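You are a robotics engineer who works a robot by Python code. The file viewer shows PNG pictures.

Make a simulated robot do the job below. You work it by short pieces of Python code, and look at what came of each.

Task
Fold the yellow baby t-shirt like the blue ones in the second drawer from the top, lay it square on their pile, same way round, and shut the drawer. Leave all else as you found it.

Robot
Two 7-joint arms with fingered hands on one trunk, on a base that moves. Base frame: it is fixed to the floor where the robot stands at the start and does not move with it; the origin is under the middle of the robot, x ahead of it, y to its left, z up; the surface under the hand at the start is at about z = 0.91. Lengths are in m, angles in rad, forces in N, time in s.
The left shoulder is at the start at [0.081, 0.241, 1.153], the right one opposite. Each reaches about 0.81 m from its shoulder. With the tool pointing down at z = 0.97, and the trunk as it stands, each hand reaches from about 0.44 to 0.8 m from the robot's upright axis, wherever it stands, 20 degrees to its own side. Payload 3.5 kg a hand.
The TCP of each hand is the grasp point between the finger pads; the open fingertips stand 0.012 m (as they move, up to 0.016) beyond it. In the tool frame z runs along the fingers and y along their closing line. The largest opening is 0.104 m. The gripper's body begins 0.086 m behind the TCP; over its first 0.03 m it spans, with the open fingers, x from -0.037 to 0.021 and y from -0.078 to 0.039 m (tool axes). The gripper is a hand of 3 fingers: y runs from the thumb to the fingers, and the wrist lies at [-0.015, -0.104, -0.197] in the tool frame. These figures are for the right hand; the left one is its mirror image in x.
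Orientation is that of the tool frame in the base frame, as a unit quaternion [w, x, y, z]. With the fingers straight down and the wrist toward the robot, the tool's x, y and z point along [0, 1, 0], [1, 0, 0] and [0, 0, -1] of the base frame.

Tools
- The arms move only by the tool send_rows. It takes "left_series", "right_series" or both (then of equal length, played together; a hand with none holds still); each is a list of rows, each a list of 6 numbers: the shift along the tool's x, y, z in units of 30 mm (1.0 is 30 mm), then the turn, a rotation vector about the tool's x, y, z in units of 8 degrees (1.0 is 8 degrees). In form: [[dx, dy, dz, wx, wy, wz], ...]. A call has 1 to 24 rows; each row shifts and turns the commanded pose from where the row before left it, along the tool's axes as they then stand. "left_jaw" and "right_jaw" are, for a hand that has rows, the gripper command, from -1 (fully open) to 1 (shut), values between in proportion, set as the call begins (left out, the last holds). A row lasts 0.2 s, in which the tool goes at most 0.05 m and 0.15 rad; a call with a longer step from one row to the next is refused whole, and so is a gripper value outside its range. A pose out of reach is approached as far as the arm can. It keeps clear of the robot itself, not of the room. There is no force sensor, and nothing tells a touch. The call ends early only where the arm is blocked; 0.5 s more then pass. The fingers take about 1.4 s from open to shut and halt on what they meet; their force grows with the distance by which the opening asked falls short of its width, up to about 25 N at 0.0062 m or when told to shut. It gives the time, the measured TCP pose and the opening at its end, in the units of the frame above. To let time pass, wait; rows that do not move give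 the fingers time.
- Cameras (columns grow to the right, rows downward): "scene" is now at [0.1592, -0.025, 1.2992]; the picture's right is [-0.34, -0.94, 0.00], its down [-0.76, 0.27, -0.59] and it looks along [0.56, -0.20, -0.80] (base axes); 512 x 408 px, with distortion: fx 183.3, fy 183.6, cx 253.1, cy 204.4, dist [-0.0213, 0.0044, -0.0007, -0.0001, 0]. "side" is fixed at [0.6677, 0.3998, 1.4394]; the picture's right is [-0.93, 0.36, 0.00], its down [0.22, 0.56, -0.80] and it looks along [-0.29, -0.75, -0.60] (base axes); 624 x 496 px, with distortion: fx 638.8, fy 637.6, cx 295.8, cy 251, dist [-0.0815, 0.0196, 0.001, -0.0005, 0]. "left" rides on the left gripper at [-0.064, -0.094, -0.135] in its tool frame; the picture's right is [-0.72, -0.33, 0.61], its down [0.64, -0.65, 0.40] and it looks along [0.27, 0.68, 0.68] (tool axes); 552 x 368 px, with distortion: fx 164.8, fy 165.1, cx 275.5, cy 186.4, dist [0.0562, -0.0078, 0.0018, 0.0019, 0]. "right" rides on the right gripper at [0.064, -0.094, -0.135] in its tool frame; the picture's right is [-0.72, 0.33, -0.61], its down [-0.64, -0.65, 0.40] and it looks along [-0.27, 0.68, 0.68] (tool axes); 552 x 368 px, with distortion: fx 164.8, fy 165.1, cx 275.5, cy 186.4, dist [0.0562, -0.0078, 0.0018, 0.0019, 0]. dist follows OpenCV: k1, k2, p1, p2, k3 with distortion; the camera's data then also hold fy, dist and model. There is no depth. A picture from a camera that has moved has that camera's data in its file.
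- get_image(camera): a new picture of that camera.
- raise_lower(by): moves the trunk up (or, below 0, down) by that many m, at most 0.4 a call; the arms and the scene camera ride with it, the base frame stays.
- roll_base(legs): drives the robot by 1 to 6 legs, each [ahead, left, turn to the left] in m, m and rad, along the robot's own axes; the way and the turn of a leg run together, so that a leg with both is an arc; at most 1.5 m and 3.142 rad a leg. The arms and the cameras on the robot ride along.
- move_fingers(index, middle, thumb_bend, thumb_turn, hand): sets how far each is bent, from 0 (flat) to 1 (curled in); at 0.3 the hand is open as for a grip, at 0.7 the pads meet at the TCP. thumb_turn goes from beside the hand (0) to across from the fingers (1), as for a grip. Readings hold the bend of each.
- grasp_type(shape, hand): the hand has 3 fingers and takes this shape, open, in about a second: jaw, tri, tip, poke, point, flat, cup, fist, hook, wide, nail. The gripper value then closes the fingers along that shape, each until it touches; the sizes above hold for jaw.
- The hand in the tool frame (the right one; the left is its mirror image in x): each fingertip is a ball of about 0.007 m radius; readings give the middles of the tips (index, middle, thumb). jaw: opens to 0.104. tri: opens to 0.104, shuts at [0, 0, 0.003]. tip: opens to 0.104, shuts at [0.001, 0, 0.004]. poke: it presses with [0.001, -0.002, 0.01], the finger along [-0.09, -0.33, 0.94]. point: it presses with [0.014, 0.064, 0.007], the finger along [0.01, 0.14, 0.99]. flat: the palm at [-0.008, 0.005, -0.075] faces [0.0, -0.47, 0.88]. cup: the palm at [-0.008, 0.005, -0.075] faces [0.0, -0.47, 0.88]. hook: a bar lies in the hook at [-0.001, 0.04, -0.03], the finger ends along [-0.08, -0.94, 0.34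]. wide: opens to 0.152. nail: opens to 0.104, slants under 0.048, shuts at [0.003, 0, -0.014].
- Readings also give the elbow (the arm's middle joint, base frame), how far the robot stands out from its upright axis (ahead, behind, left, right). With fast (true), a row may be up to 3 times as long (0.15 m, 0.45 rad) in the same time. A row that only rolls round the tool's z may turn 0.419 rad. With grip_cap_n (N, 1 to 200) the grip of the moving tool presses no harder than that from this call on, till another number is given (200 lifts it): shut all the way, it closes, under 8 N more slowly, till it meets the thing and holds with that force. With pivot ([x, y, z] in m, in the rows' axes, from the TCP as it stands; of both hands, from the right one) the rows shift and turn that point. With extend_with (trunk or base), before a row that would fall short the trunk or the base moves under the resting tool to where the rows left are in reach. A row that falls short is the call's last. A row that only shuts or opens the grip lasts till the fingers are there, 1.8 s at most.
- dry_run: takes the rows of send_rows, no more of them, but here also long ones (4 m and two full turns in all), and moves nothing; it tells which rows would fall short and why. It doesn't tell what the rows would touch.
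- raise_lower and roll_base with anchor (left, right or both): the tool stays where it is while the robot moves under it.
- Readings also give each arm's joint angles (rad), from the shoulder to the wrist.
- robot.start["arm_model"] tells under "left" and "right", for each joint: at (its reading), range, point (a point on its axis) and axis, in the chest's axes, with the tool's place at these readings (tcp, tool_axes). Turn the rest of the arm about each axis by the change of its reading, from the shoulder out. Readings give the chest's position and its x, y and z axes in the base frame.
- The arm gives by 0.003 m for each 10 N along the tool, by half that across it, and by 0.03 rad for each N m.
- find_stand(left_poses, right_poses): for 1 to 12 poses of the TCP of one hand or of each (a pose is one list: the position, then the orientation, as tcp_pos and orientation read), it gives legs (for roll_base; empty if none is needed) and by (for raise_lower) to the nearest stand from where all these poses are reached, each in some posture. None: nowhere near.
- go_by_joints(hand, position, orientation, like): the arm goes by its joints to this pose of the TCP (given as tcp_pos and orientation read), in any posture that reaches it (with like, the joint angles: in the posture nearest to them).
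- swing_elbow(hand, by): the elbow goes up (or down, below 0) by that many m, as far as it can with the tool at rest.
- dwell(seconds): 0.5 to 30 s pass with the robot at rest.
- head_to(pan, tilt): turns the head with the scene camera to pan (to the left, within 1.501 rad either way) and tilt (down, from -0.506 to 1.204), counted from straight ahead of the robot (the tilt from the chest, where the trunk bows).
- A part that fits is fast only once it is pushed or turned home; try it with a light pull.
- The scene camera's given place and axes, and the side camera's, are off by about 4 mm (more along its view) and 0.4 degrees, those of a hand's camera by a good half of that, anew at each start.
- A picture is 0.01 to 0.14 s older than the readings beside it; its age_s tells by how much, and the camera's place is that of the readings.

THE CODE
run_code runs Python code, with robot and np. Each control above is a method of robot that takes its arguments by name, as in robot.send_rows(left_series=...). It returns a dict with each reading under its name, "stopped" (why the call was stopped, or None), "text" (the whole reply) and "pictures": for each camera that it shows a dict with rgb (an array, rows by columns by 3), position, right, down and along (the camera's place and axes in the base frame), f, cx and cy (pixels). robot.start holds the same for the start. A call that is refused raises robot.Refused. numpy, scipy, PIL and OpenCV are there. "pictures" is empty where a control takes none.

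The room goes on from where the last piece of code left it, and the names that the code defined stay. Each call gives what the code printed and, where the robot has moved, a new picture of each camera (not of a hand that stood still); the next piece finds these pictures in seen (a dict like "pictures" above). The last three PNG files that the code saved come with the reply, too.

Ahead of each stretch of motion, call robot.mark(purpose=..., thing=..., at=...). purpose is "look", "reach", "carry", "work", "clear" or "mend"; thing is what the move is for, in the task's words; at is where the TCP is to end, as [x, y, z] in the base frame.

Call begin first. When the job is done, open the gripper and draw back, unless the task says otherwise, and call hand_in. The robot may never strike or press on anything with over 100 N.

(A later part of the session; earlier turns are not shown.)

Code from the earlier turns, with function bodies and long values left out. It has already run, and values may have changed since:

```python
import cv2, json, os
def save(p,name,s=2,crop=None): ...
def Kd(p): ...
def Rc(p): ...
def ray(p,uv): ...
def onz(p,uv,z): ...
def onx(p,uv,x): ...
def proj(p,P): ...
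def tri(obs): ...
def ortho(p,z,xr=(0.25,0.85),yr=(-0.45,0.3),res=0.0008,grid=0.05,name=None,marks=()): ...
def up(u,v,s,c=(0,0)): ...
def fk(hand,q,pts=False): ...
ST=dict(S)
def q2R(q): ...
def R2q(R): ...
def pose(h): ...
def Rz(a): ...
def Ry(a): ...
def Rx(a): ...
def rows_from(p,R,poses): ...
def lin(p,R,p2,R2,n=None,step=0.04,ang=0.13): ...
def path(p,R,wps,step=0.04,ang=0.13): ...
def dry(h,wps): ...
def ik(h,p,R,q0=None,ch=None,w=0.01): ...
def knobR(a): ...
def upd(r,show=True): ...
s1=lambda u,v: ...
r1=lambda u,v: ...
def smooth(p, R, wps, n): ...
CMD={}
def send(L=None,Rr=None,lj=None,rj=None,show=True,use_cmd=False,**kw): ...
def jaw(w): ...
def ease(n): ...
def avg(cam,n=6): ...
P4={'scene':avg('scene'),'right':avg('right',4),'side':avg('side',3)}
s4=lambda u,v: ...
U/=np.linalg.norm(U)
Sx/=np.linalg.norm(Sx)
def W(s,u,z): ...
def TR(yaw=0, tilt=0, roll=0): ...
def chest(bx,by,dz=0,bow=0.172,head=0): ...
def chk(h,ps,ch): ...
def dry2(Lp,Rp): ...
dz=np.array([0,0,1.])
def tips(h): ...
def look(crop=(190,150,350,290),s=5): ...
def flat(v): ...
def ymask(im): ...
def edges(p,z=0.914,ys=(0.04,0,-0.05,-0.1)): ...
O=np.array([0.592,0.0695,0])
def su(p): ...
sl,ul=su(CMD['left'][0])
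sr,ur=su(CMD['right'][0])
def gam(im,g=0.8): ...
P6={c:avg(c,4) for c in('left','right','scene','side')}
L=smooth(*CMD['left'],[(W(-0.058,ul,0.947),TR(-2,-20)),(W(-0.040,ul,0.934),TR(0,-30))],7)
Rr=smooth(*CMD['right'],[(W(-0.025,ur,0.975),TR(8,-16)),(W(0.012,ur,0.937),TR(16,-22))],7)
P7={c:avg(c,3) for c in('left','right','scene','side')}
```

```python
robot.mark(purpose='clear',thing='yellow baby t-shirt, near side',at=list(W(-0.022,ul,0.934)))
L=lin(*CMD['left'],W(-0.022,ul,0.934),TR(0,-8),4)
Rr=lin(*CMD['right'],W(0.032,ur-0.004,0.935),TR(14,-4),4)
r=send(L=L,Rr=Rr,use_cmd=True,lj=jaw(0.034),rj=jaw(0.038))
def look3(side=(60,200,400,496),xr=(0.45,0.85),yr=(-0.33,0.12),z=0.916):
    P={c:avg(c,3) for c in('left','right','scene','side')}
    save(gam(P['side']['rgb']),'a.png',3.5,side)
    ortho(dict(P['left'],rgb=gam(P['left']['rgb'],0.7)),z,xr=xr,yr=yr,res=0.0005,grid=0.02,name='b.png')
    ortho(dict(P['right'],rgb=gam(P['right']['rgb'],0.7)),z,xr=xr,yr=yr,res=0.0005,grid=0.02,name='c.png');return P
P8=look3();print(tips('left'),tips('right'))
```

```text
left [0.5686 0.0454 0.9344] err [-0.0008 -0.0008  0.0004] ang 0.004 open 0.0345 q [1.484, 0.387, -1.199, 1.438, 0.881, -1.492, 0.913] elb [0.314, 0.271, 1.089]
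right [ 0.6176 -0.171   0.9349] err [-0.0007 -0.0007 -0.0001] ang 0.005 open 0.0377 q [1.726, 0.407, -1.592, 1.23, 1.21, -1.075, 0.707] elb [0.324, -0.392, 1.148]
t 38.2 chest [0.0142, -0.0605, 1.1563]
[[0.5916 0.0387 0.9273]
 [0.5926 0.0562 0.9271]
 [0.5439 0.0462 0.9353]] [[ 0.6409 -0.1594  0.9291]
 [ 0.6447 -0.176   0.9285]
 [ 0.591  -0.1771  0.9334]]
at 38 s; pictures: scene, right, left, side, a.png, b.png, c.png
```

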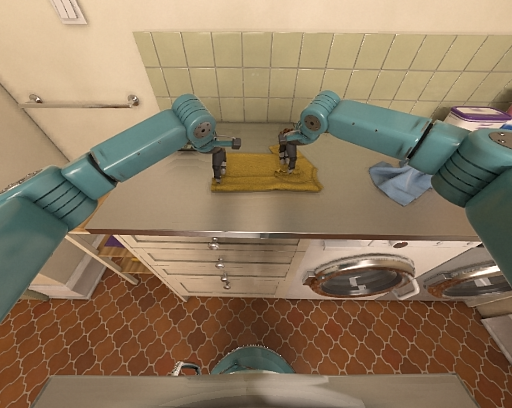

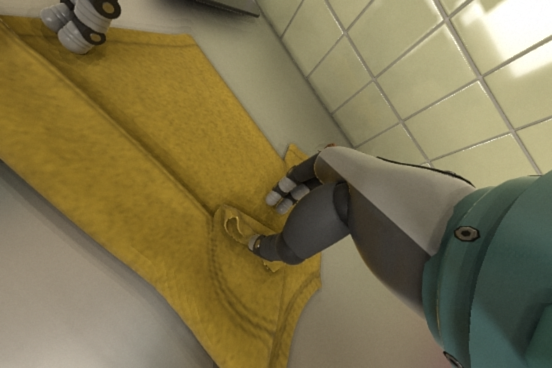

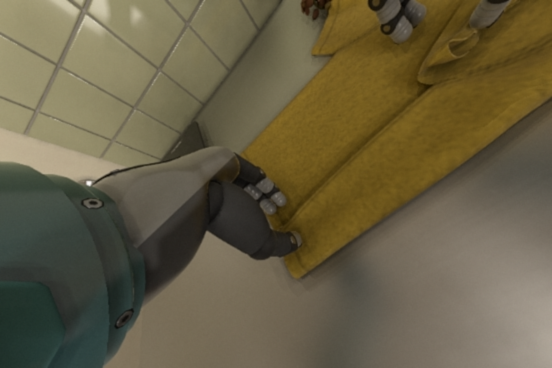

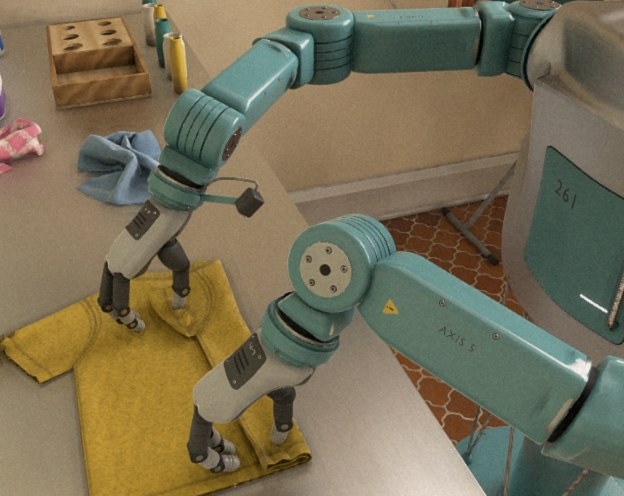

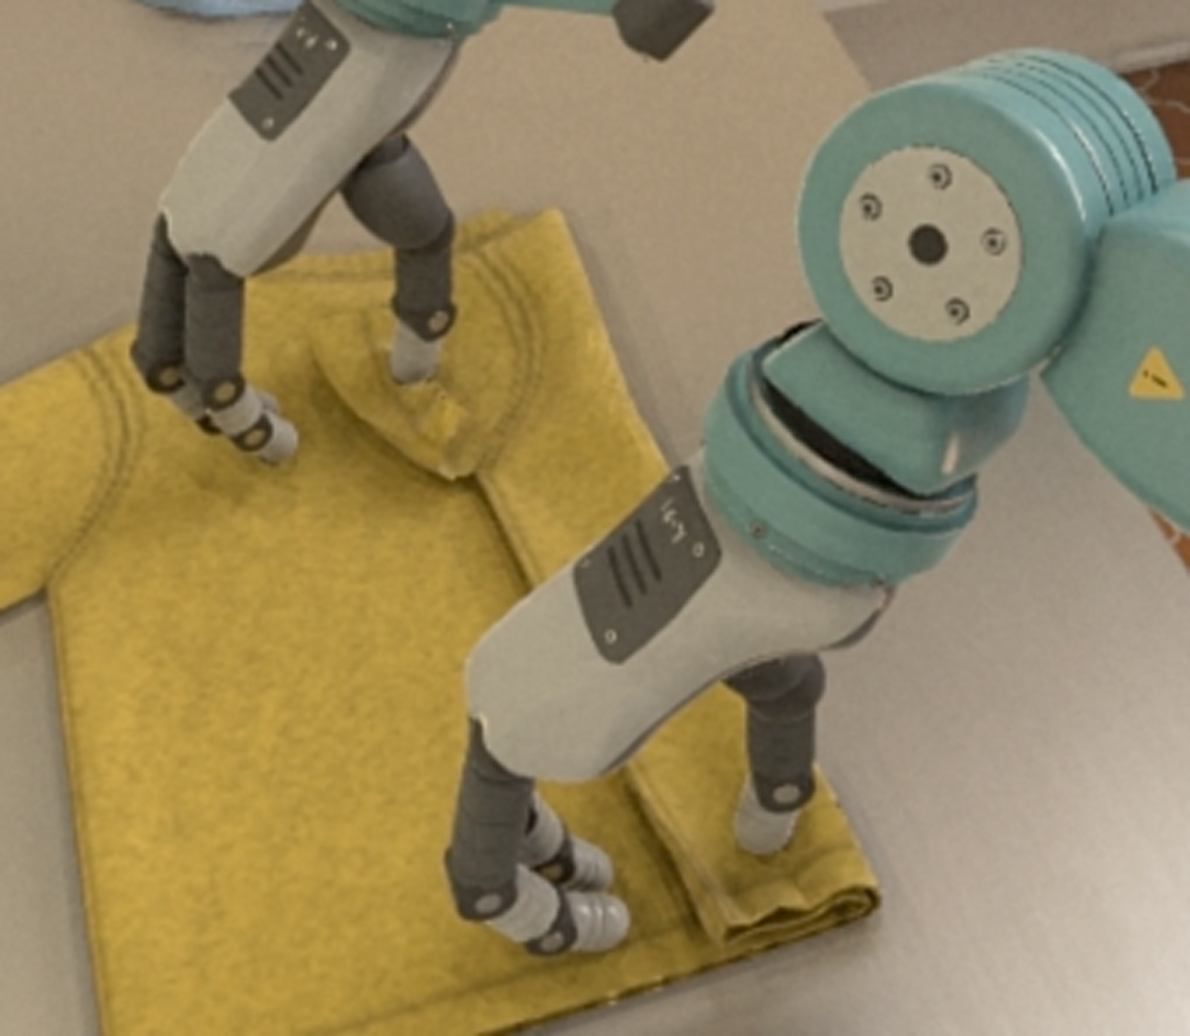

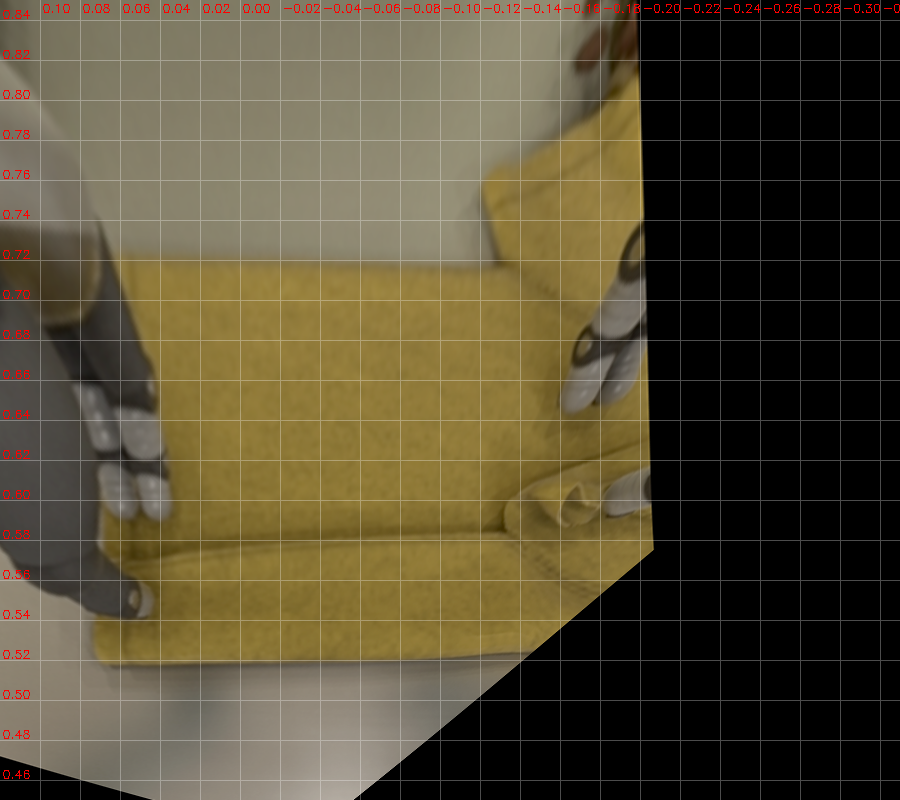

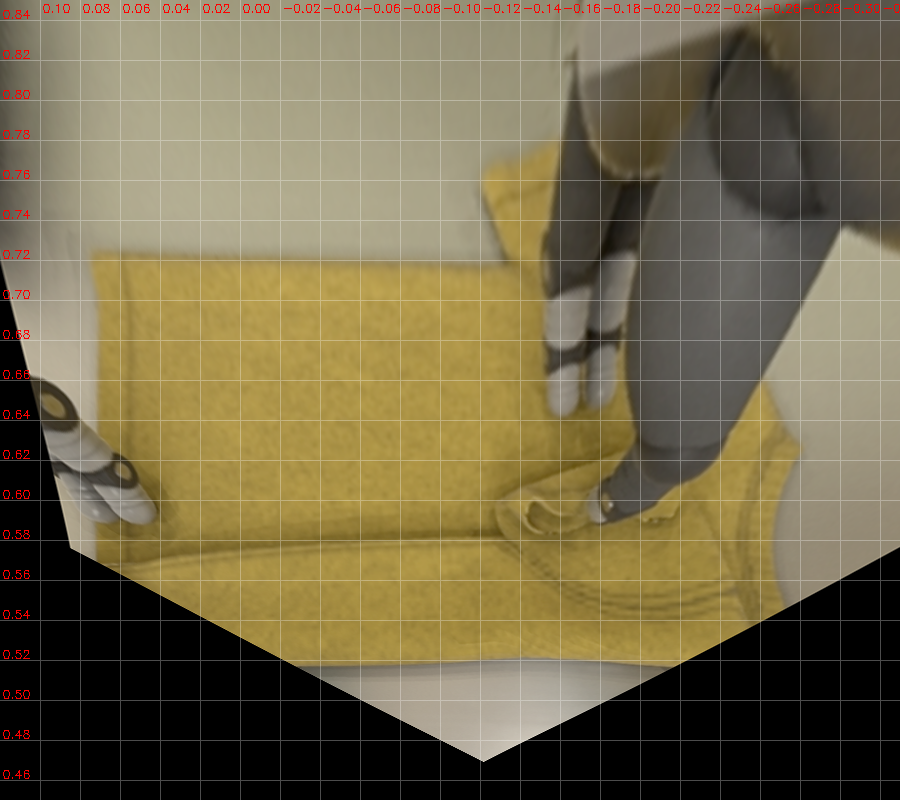

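```python
save(gam(P8['side']['rgb']),'a.png',10,(120,255,240,355))
save(gam(P8['right']['rgb'],0.65),'b.png',9,(195,175,325,300))
save(gam(P8['left']['rgb'],0.65),'c.png',9,(390,0,530,100))
```

```text
at 38 s; pictures: a.png, b.png, c.png
```

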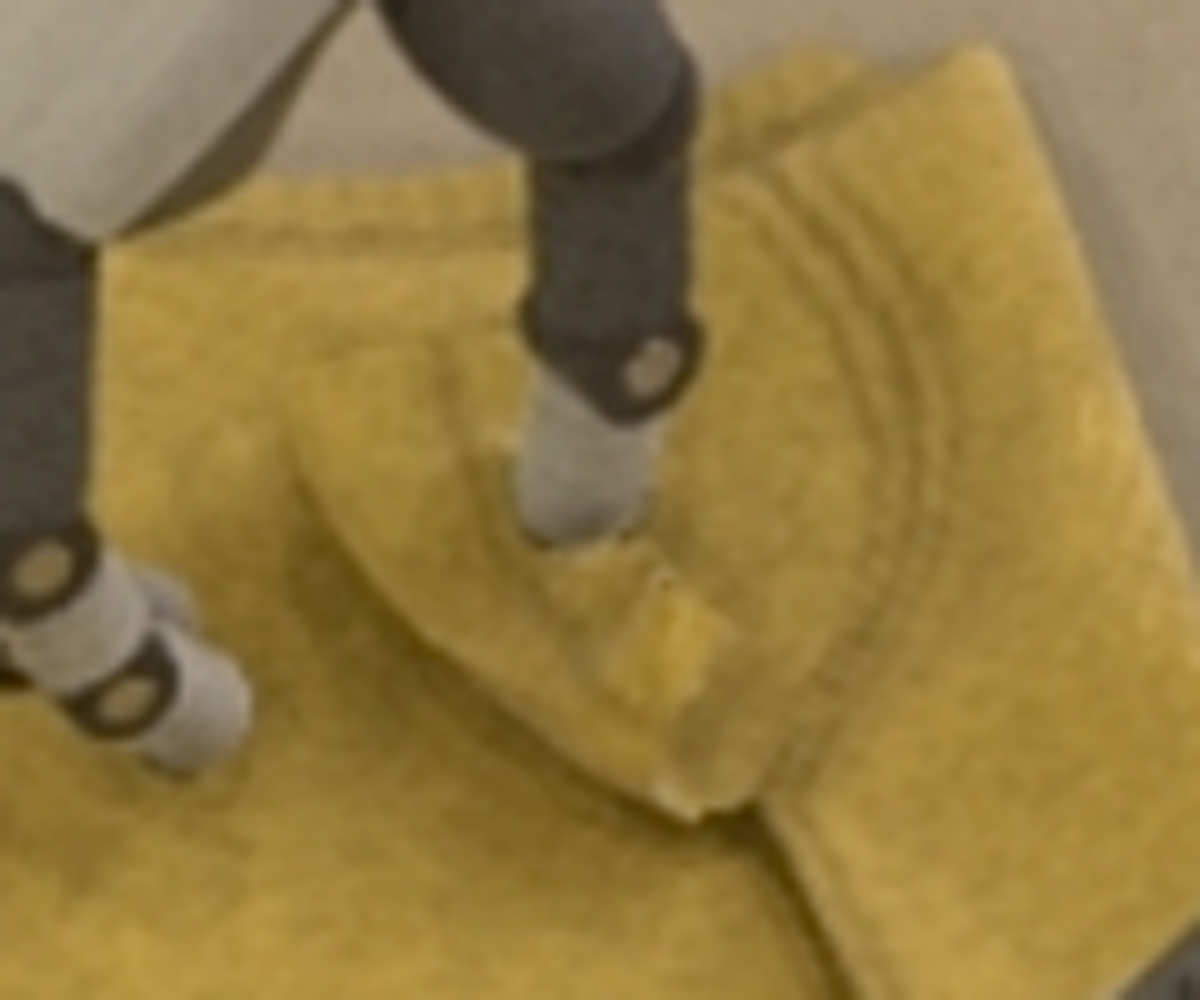

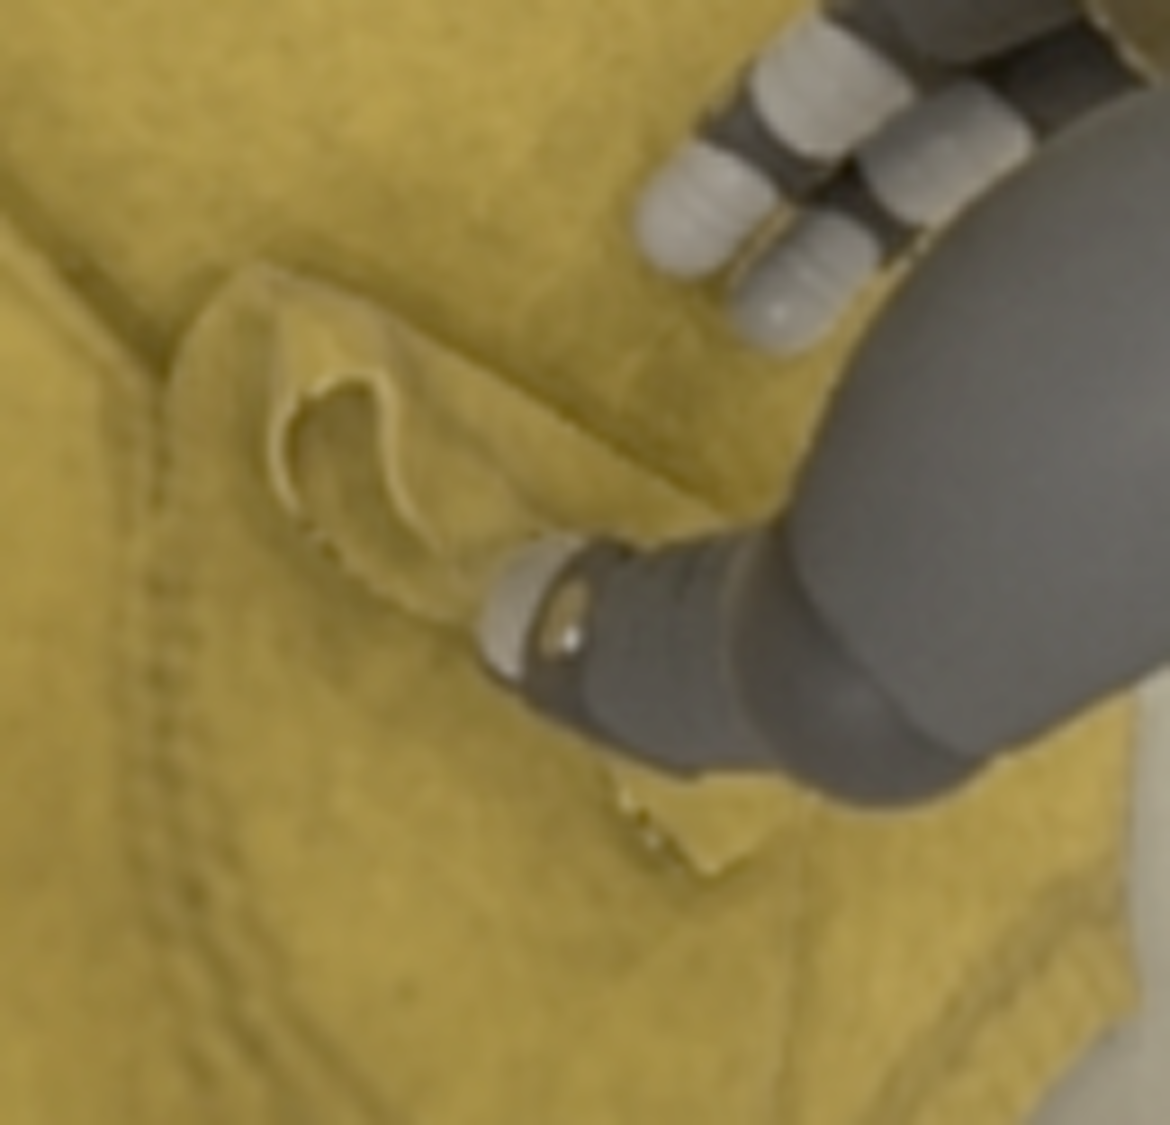

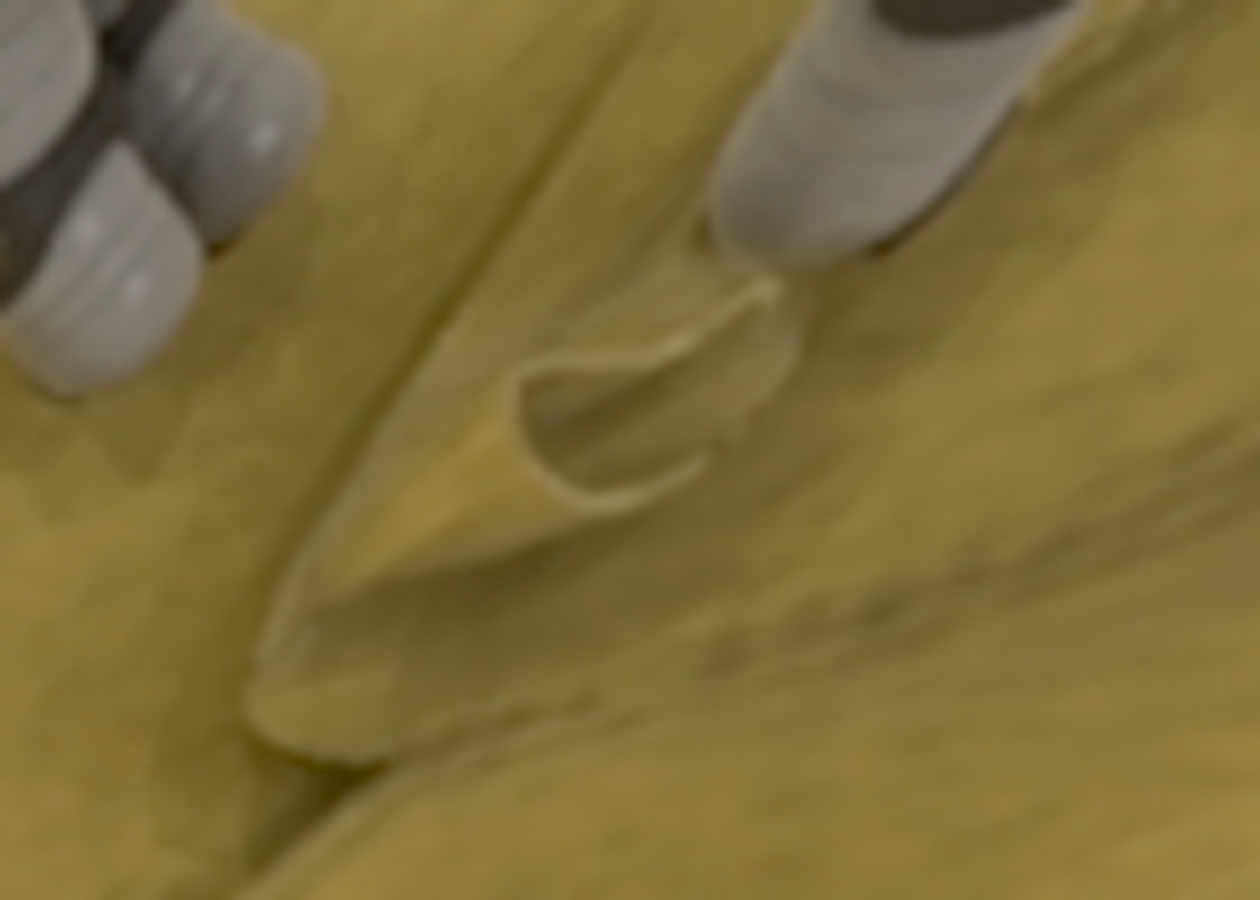

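```python
robot.mark(purpose='work',thing='yellow baby t-shirt, near sleeve',at=[0.68,-0.158,0.95])
p0,R0=CMD['right'];dd=np.array([0.97,0.2,0])
Rr=smooth(p0,R0,[(p0+dd*0.015-dz*0.002,TR(14,1)),(p0+dd*0.04-dz*0.003,TR(14,4)),(p0+dd*0.06+dz*0.001,TR(14,4)),(p0+dd*0.068+dz*0.03,TR(14,2))],10)
p1,R1=CMD['left']
L=smooth(p1,R1,[(p1+np.array([0.012,0,0.015]),TR(0,-3)),(p1+np.array([0.035,0,0.032]),TR(0,0))],10)
r=send(L=L,Rr=Rr,use_cmd=True)
P9=look3()
```

```text
left [0.6035 0.0449 0.9667] err [-0.0009 -0.0013  0.0007] ang 0.003 open 0.0347 q [1.524, 0.37, -1.183, 1.391, 0.806, -1.424, 0.892] elb [0.318, 0.266, 1.101]
right [ 0.684  -0.1578  0.965 ] err [-0.0002 -0.0011 -0.    ] ang 0.003 open 0.0377 q [1.73, 0.215, -1.515, 0.833, 1.229, -0.983, 0.485] elb [0.336, -0.336, 1.151]
t 40.7 chest [0.0141, -0.0607, 1.1563]
at 41 s; pictures: scene, right, left, side, a.png, b.png, c.png
```

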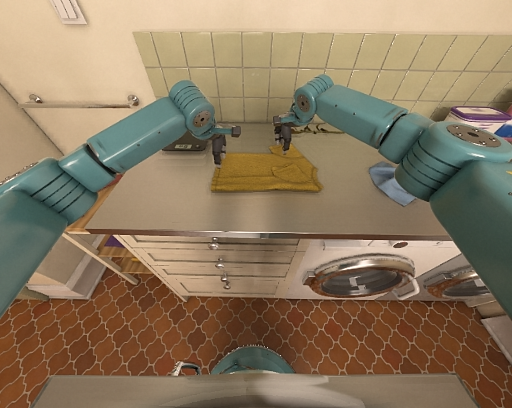

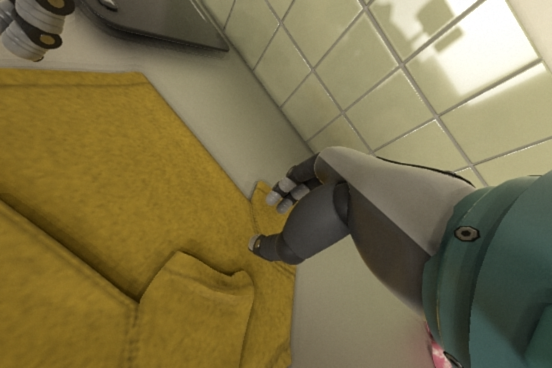

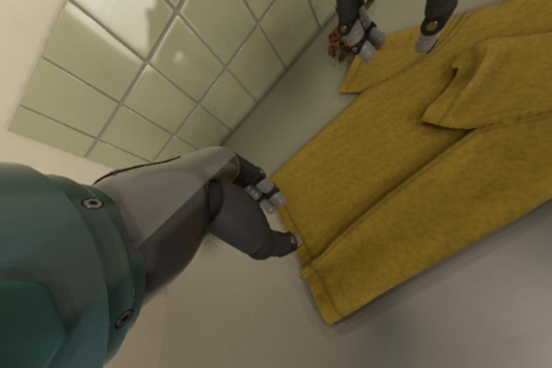

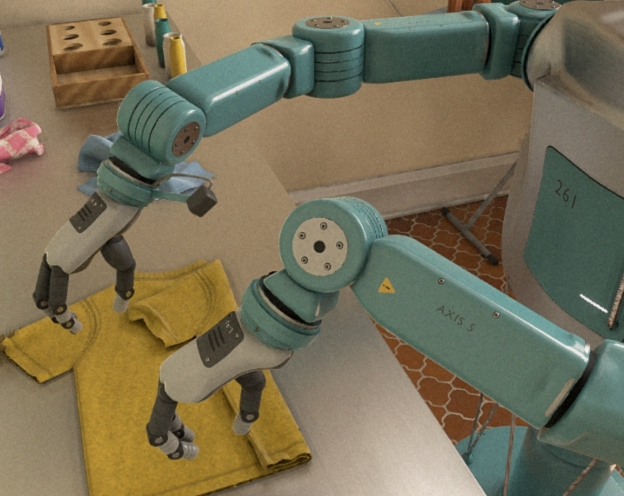

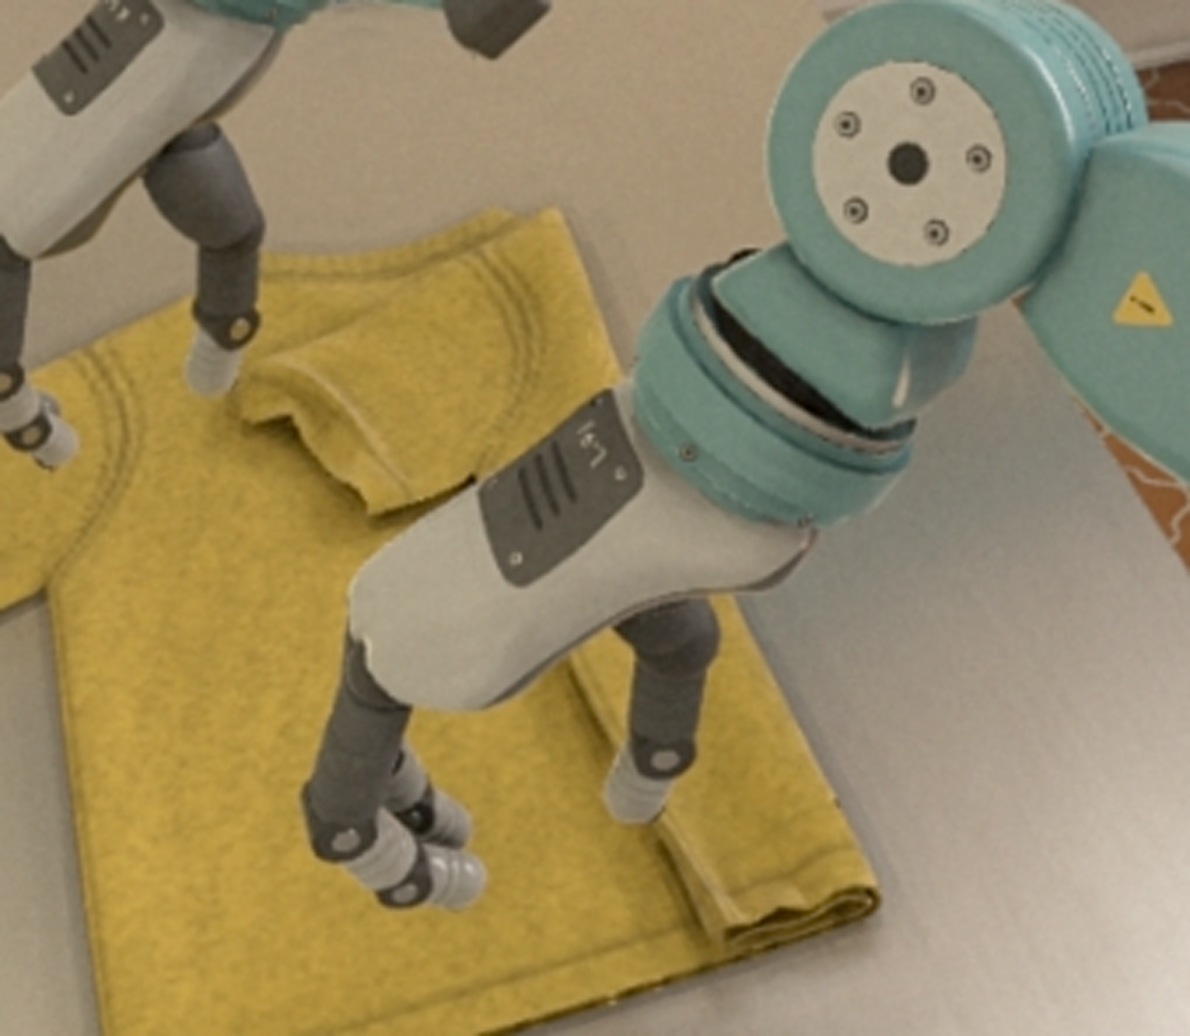

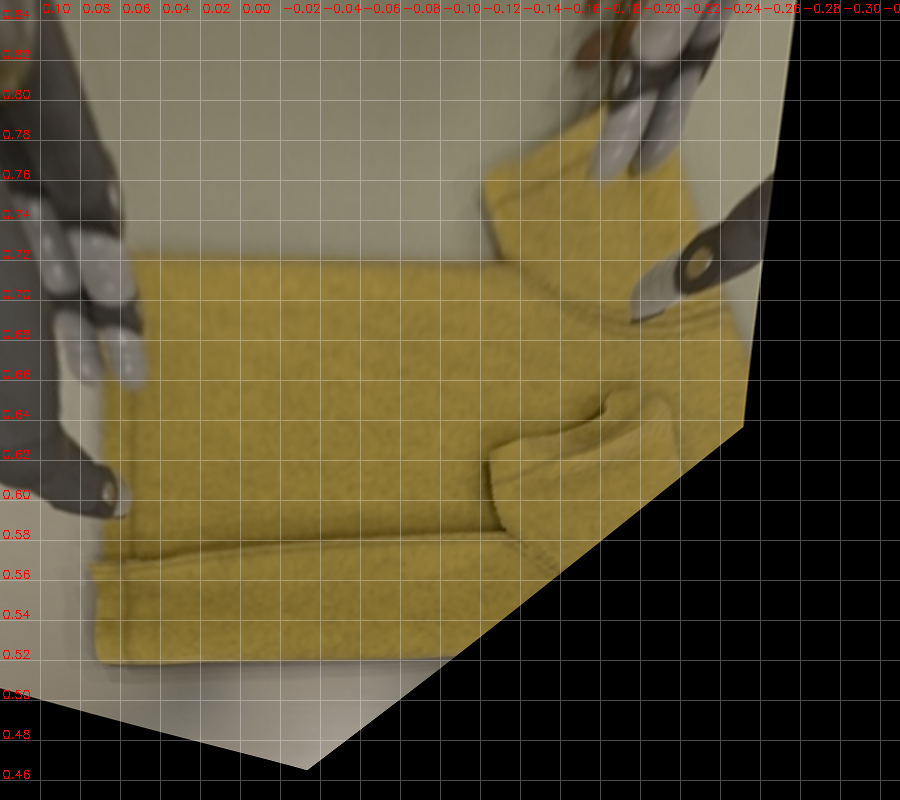

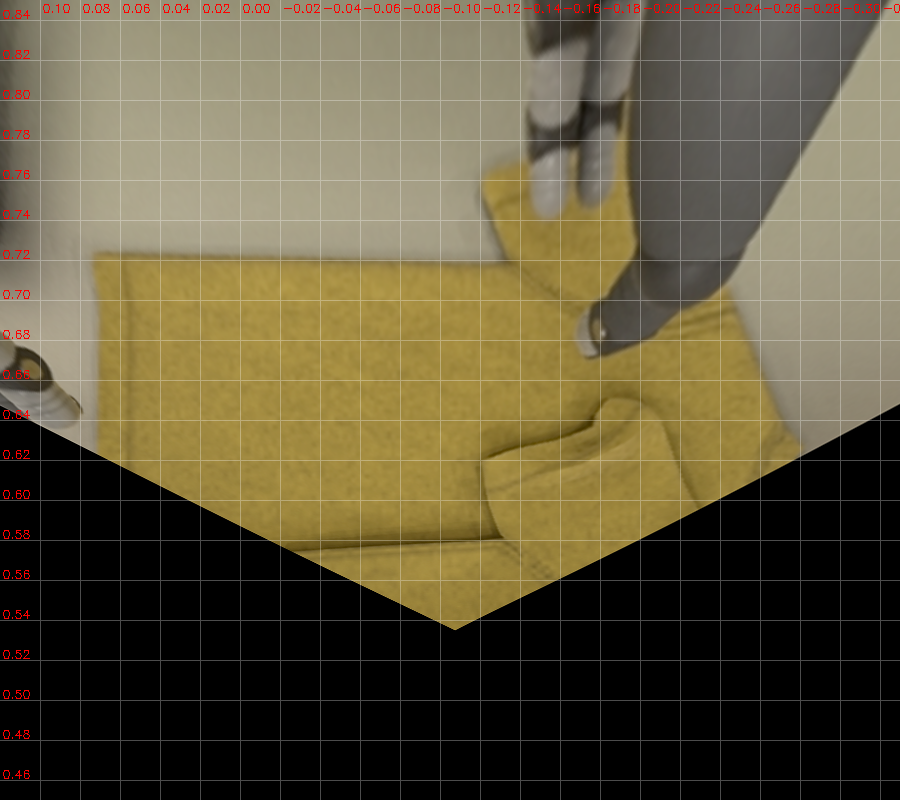

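```python
robot.mark(purpose='reach',thing='yellow baby t-shirt, far hem corner and sleeve',at=[0.755,-0.16,0.924])
r=upd(robot.roll_base(legs=[[0.085,0,0]]))
P10=look3(side=(0,200,340,496),xr=(0.48,0.90))
```

```text
left [0.6868, 0.0463, 0.9659] [-0.002, 0.715, 0.699, -0.002] open 0.0347 q [1.524, 0.37, -1.185, 1.393, 0.805, -1.424, 0.892]
right [0.7675, -0.1563, 0.9641] [0.01, 0.624, 0.781, 0.014] open 0.0377 q [1.73, 0.215, -1.515, 0.833, 1.229, -0.983, 0.487]
base [0.035, -0.0597, 0.009] chest [0.0977, -0.0597, 1.1562] t 42.0
at 42 s; pictures: scene, right, left, side, a.png, b.png, c.png
```

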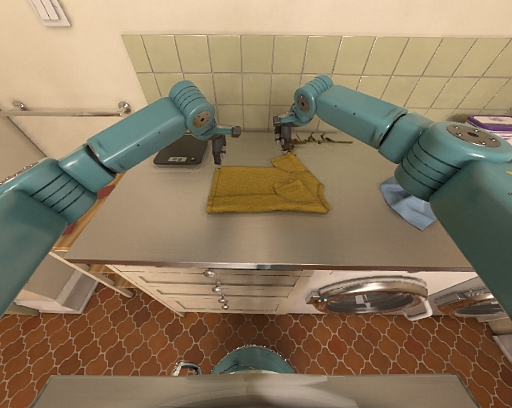

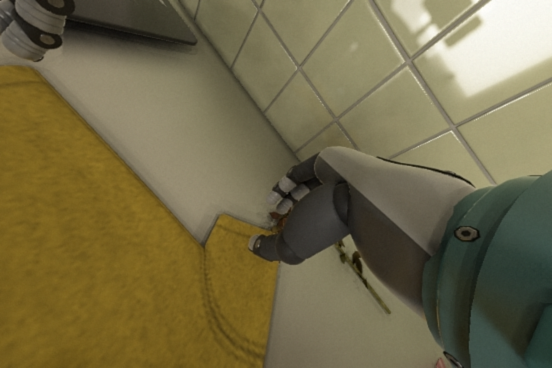

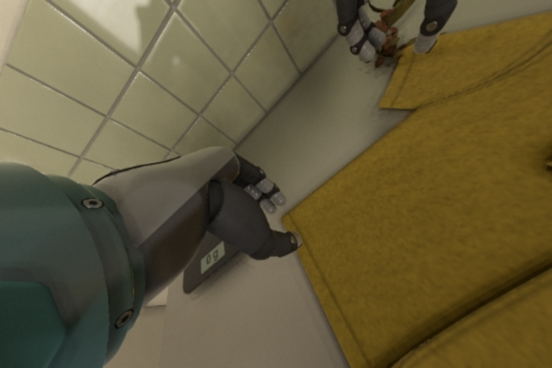

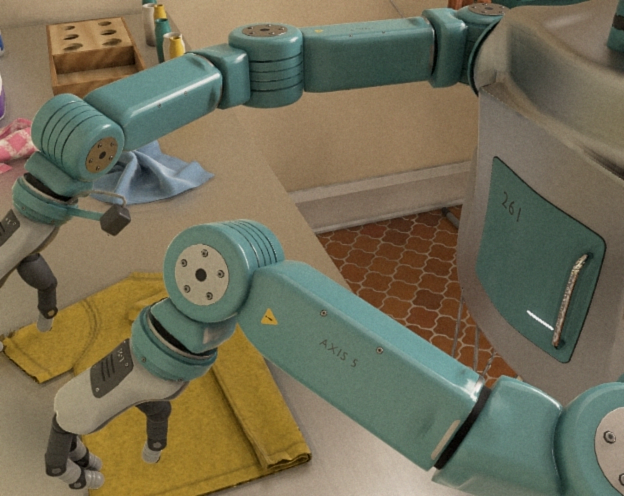

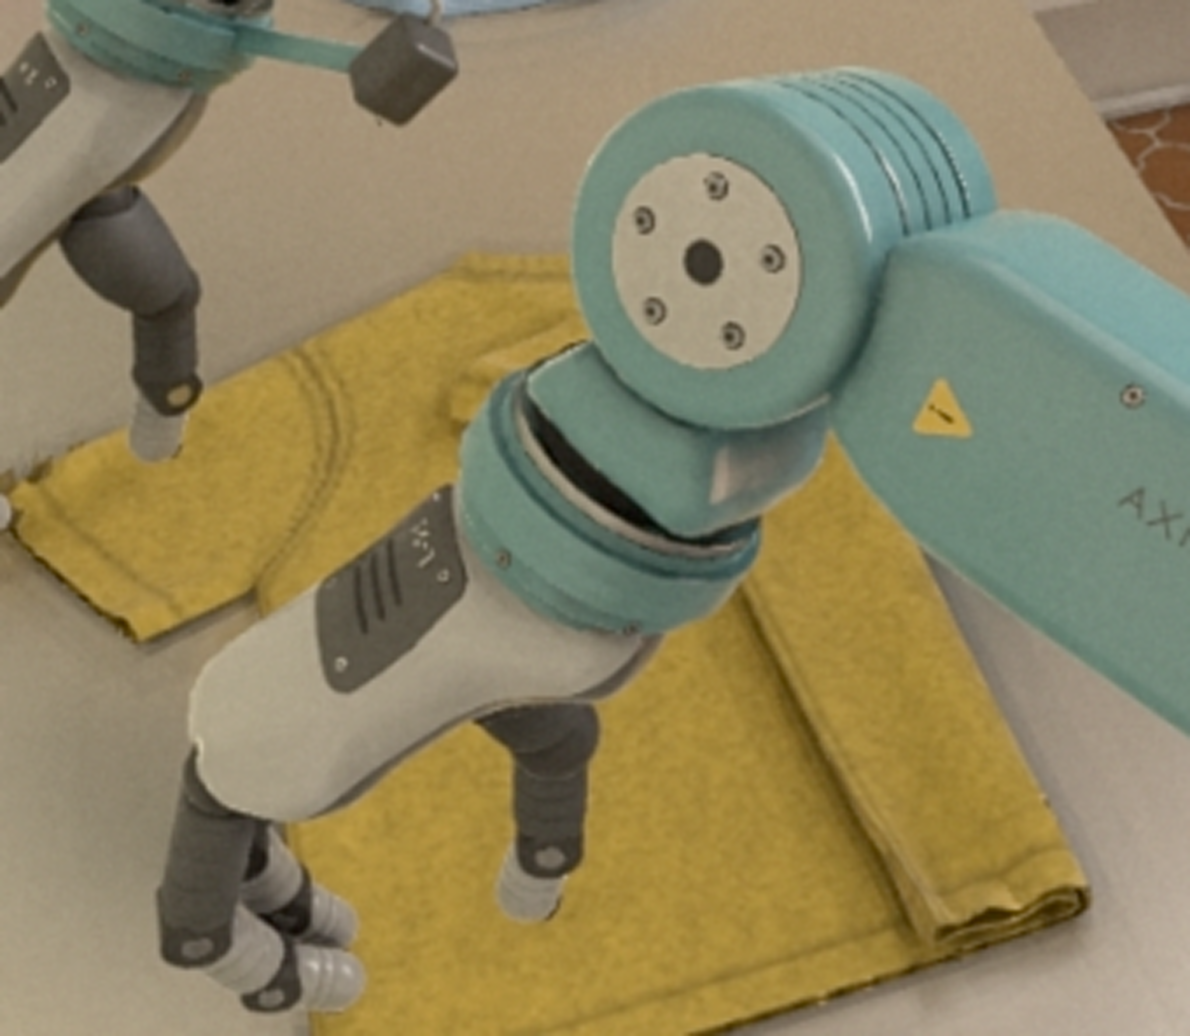

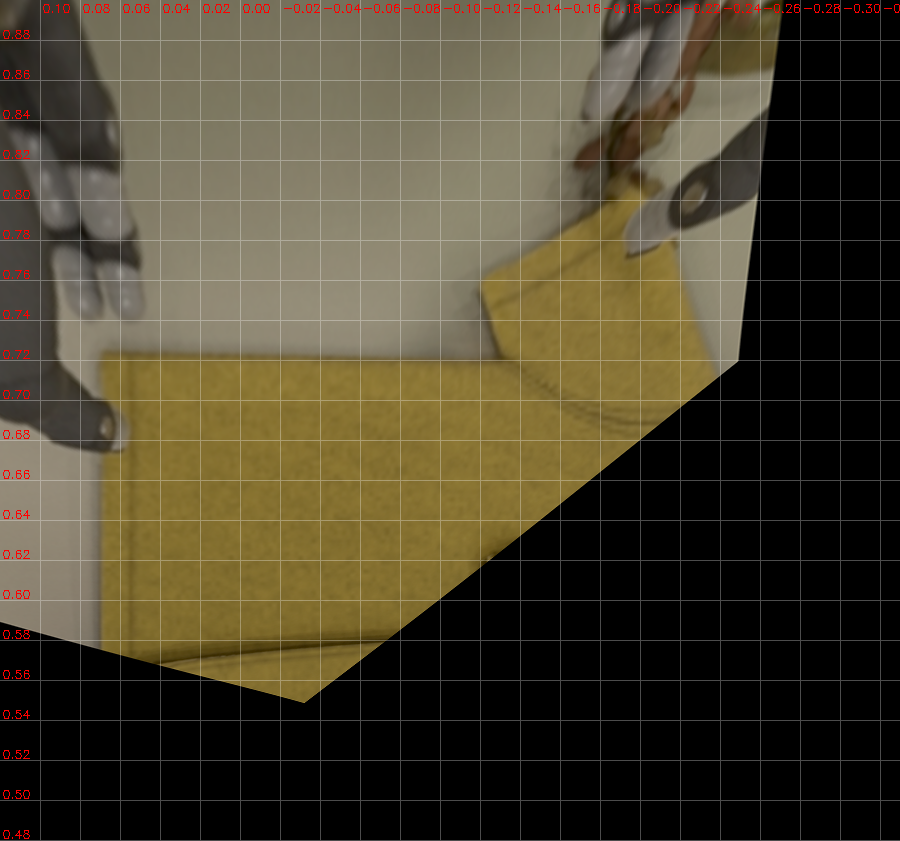

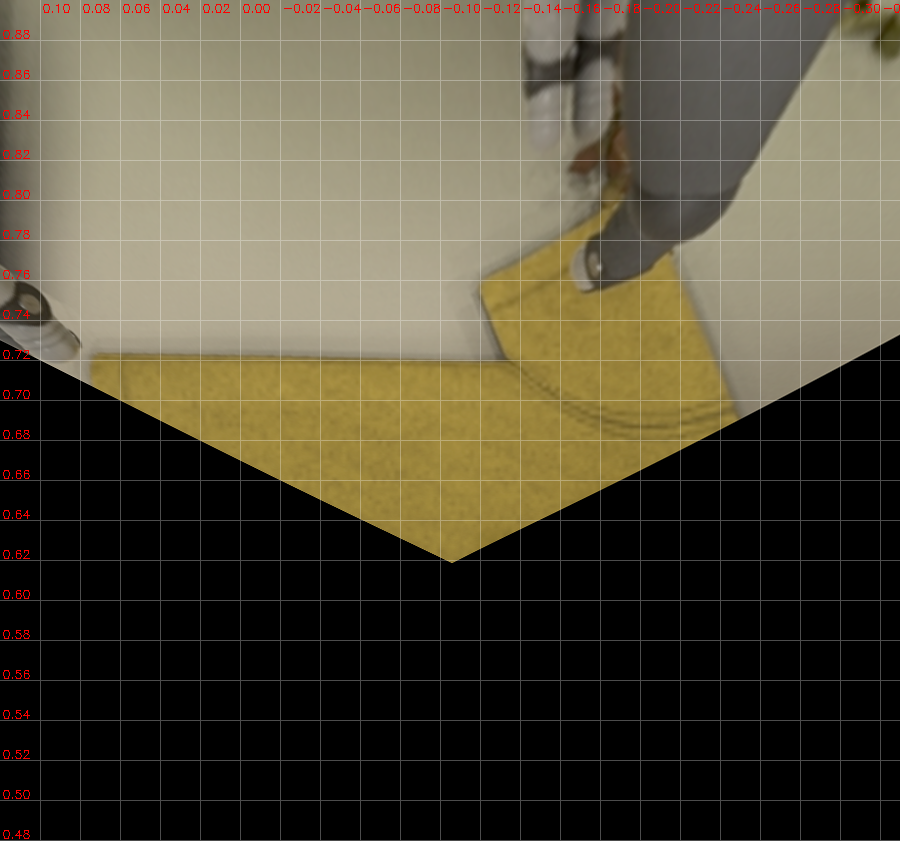

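```python
RLg=TR(0,1.5);RRg=TR(28,1.5)
GL=np.array([0.708,0.048,0.9213]);GR=np.array([0.7645,-0.159,0.9213])
pl,Rl=pose('left');pr,Rr_=pose('right')
L=path(pl,Rl,[(GL+dz*0.014,RLg,3),(GL,RLg,3)]);Rr=path(pr,Rr_,[(GR+dz*0.016,RRg,3),(GR,RRg,3)])
print(dry2(L,Rr)[:100])
r=send(L=L,Rr=Rr,lj=jaw(0.029),rj=jaw(0.031))
print(tips('left'),tips('right'),ST['left_fingertips'],ST['right_fingertips'],sep='\n');look();
save(gam(avg('left',3)['rgb'],0.65),'b.png',8,(330,0,470,110))
```

```text
every row is in reach
left fingertips at the last pose, as now bent (base frame): [[0.732, 0.041, 0.
left [0.7078 0.0481 0.9239] err [-0.0002  0.0001  0.0026] ang 0.005 open 0.0281 q [1.457, 0.34, -1.208, 1.292, 0.73, -1.293, 0.873] elb [0.4, 0.258, 1.08]
right [ 0.7642 -0.1587  0.9237] err [-0.0003  0.0003  0.0024] ang 0.006 open 0.0292 q [1.628, 0.22, -1.429, 0.745, 1.365, -0.894, 0.075] elb [0.418, -0.336, 1.123]
t 43.5 chest [0.0967, -0.0597, 1.1564]
[[0.7286 0.0416 0.9204]
 [0.7293 0.0584 0.9194]
 [0.6862 0.0483 0.9205]]
[[ 0.7827 -0.1429  0.9204]
 [ 0.7898 -0.1577  0.9208]
 [ 0.7428 -0.1684  0.9195]]
[[-0.0061, 0.0208, 0.004], [0.0107, 0.0212, 0.0051], [-0.0002, -0.0217, 0.0028]]
[[0.0058, 0.0235, 0.0041], [-0.0106, 0.0232, 0.0036], [0.0009, -0.0236, 0.0035]]
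at 44 s; pictures: scene, right, left, side, a.png, b.png
```

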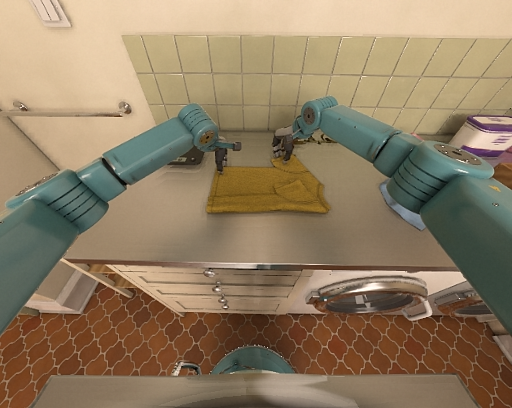

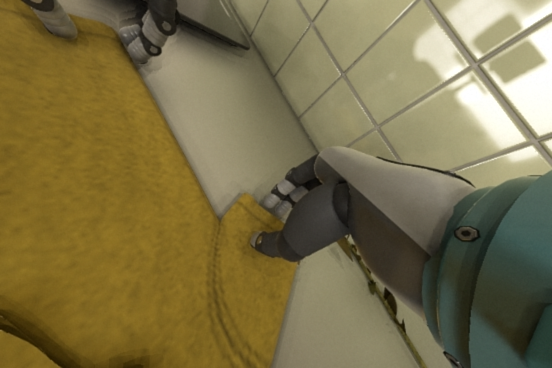

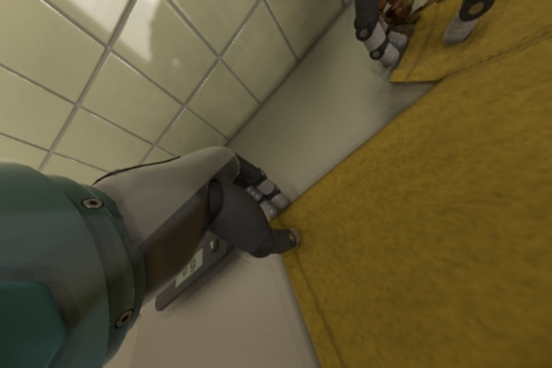

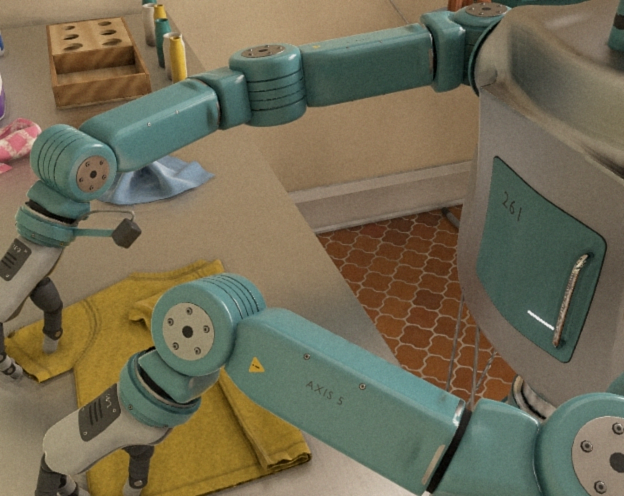

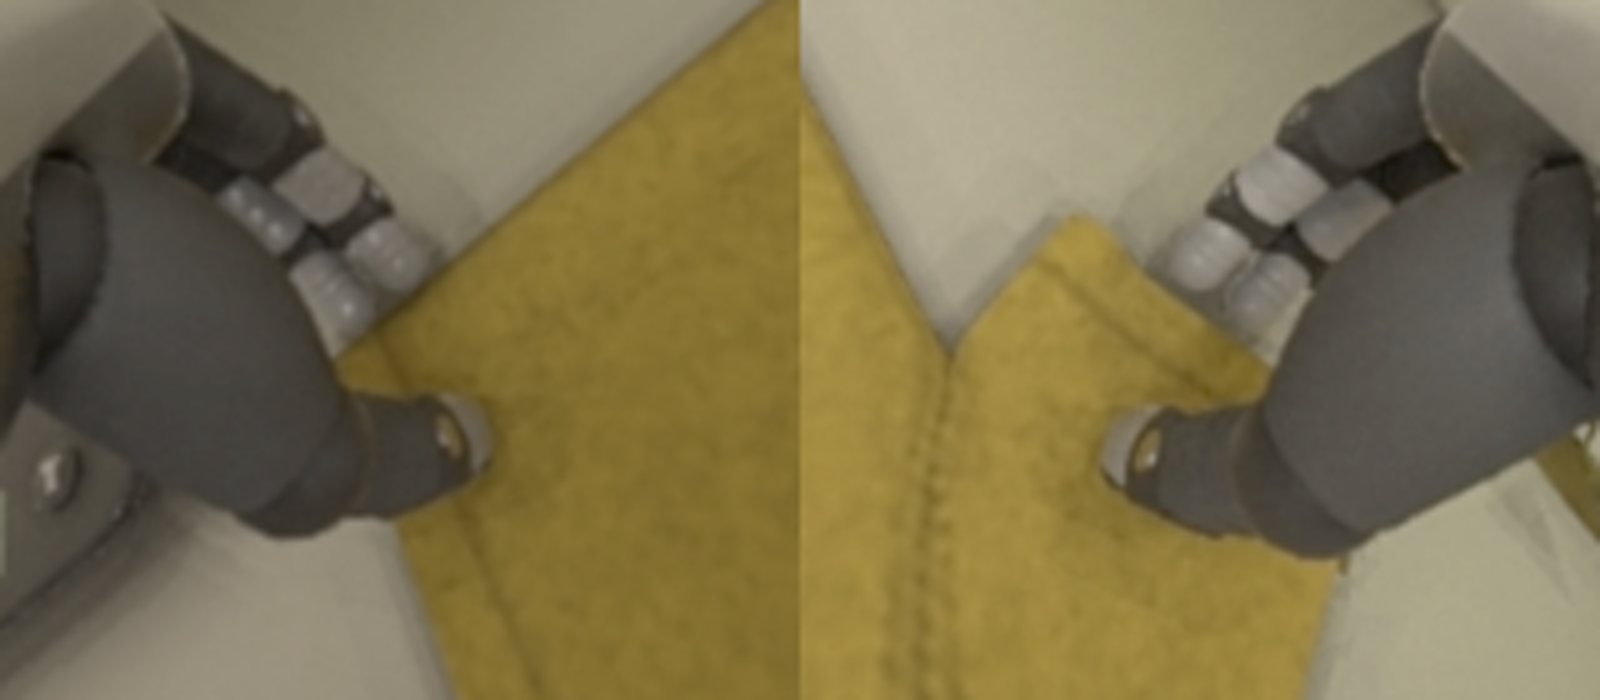

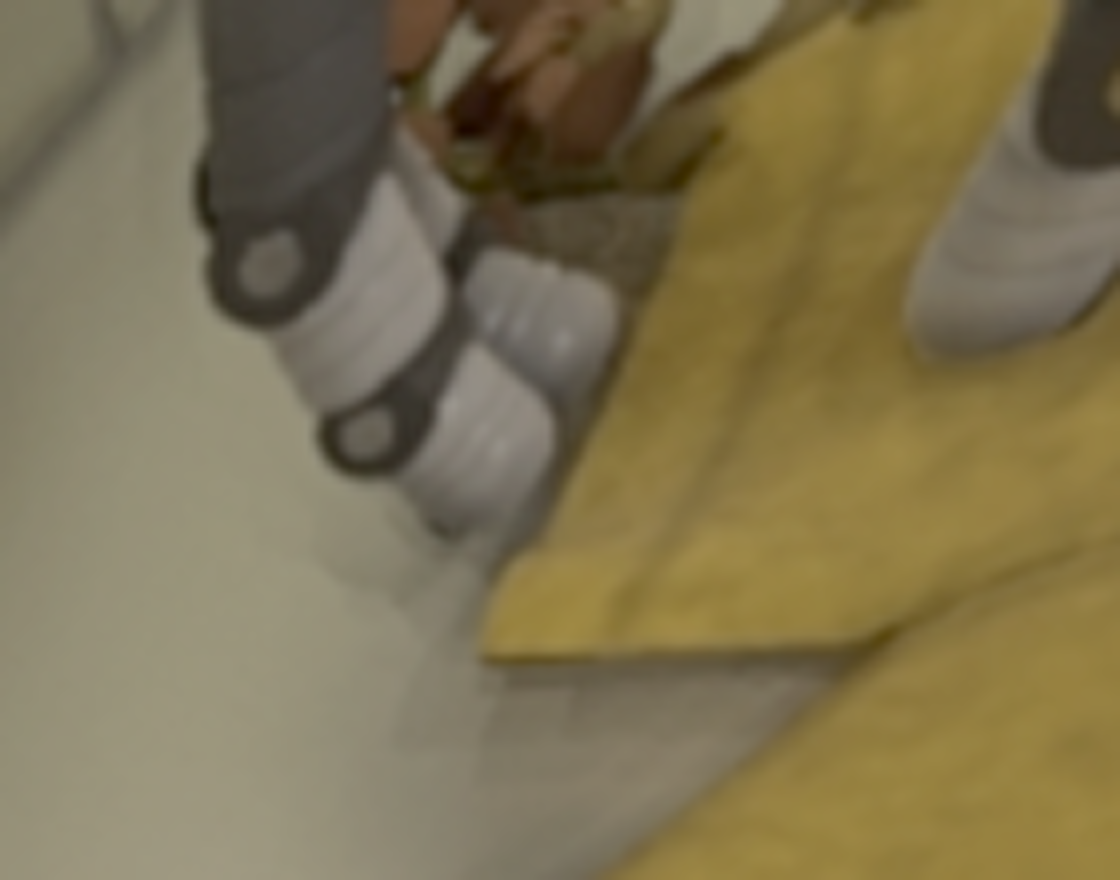

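```python
robot.mark(purpose='work',thing='yellow baby t-shirt, far side',at=[0.695,0.048,0.923])
L=lin(*CMD['left'],CMD['left'][0]-flat(RLg[:,1])*0.013+dz*0.001,RLg,3)
Rr=lin(*CMD['right'],CMD['right'][0]-flat(RRg[:,1])*0.015+dz*0.001,RRg,3)
r=send(L=L+[L[-1]]*3,Rr=Rr+[Rr[-1]]*3,lj=1,rj=1,use_cmd=True,grip_cap_n=7.5)
print(tips('left'),tips('right'),sep='\n');a,b=look()
ortho(dict(a,rgb=gam(a['rgb'],0.7)),0.916,xr=(0.5,0.9),yr=(-0.33,0.12),res=0.0005,grid=0.02,name='b.png')
ortho(avg('scene',3),0.916,xr=(0.48,0.9),yr=(-0.33,0.12),res=0.0005,grid=0.02,name='c.png');
```

```text
left [0.6947 0.0479 0.9247] err [-0.0003 -0.0004  0.0024] ang 0.005 open 0.0 q [1.443, 0.372, -1.206, 1.372, 0.719, -1.326, 0.909] elb [0.396, 0.267, 1.077]
right [ 0.7504 -0.1657  0.9246] err [-0.0007  0.      0.0023] ang 0.004 open 0.0 q [1.625, 0.305, -1.443, 0.906, 1.321, -0.904, 0.169] elb [0.413, -0.362, 1.122]
t 45.2 chest [0.0966, -0.0598, 1.1564]
[[0.6986 0.0416 0.9202]
 [0.6991 0.0582 0.9201]
 [0.6852 0.0481 0.921 ]]
[[ 0.75   -0.1586  0.9204]
 [ 0.7565 -0.1751  0.9193]
 [ 0.7419 -0.1697  0.9204]]
at 46 s; pictures: scene, right, left, side, a.png, b.png, c.png
```

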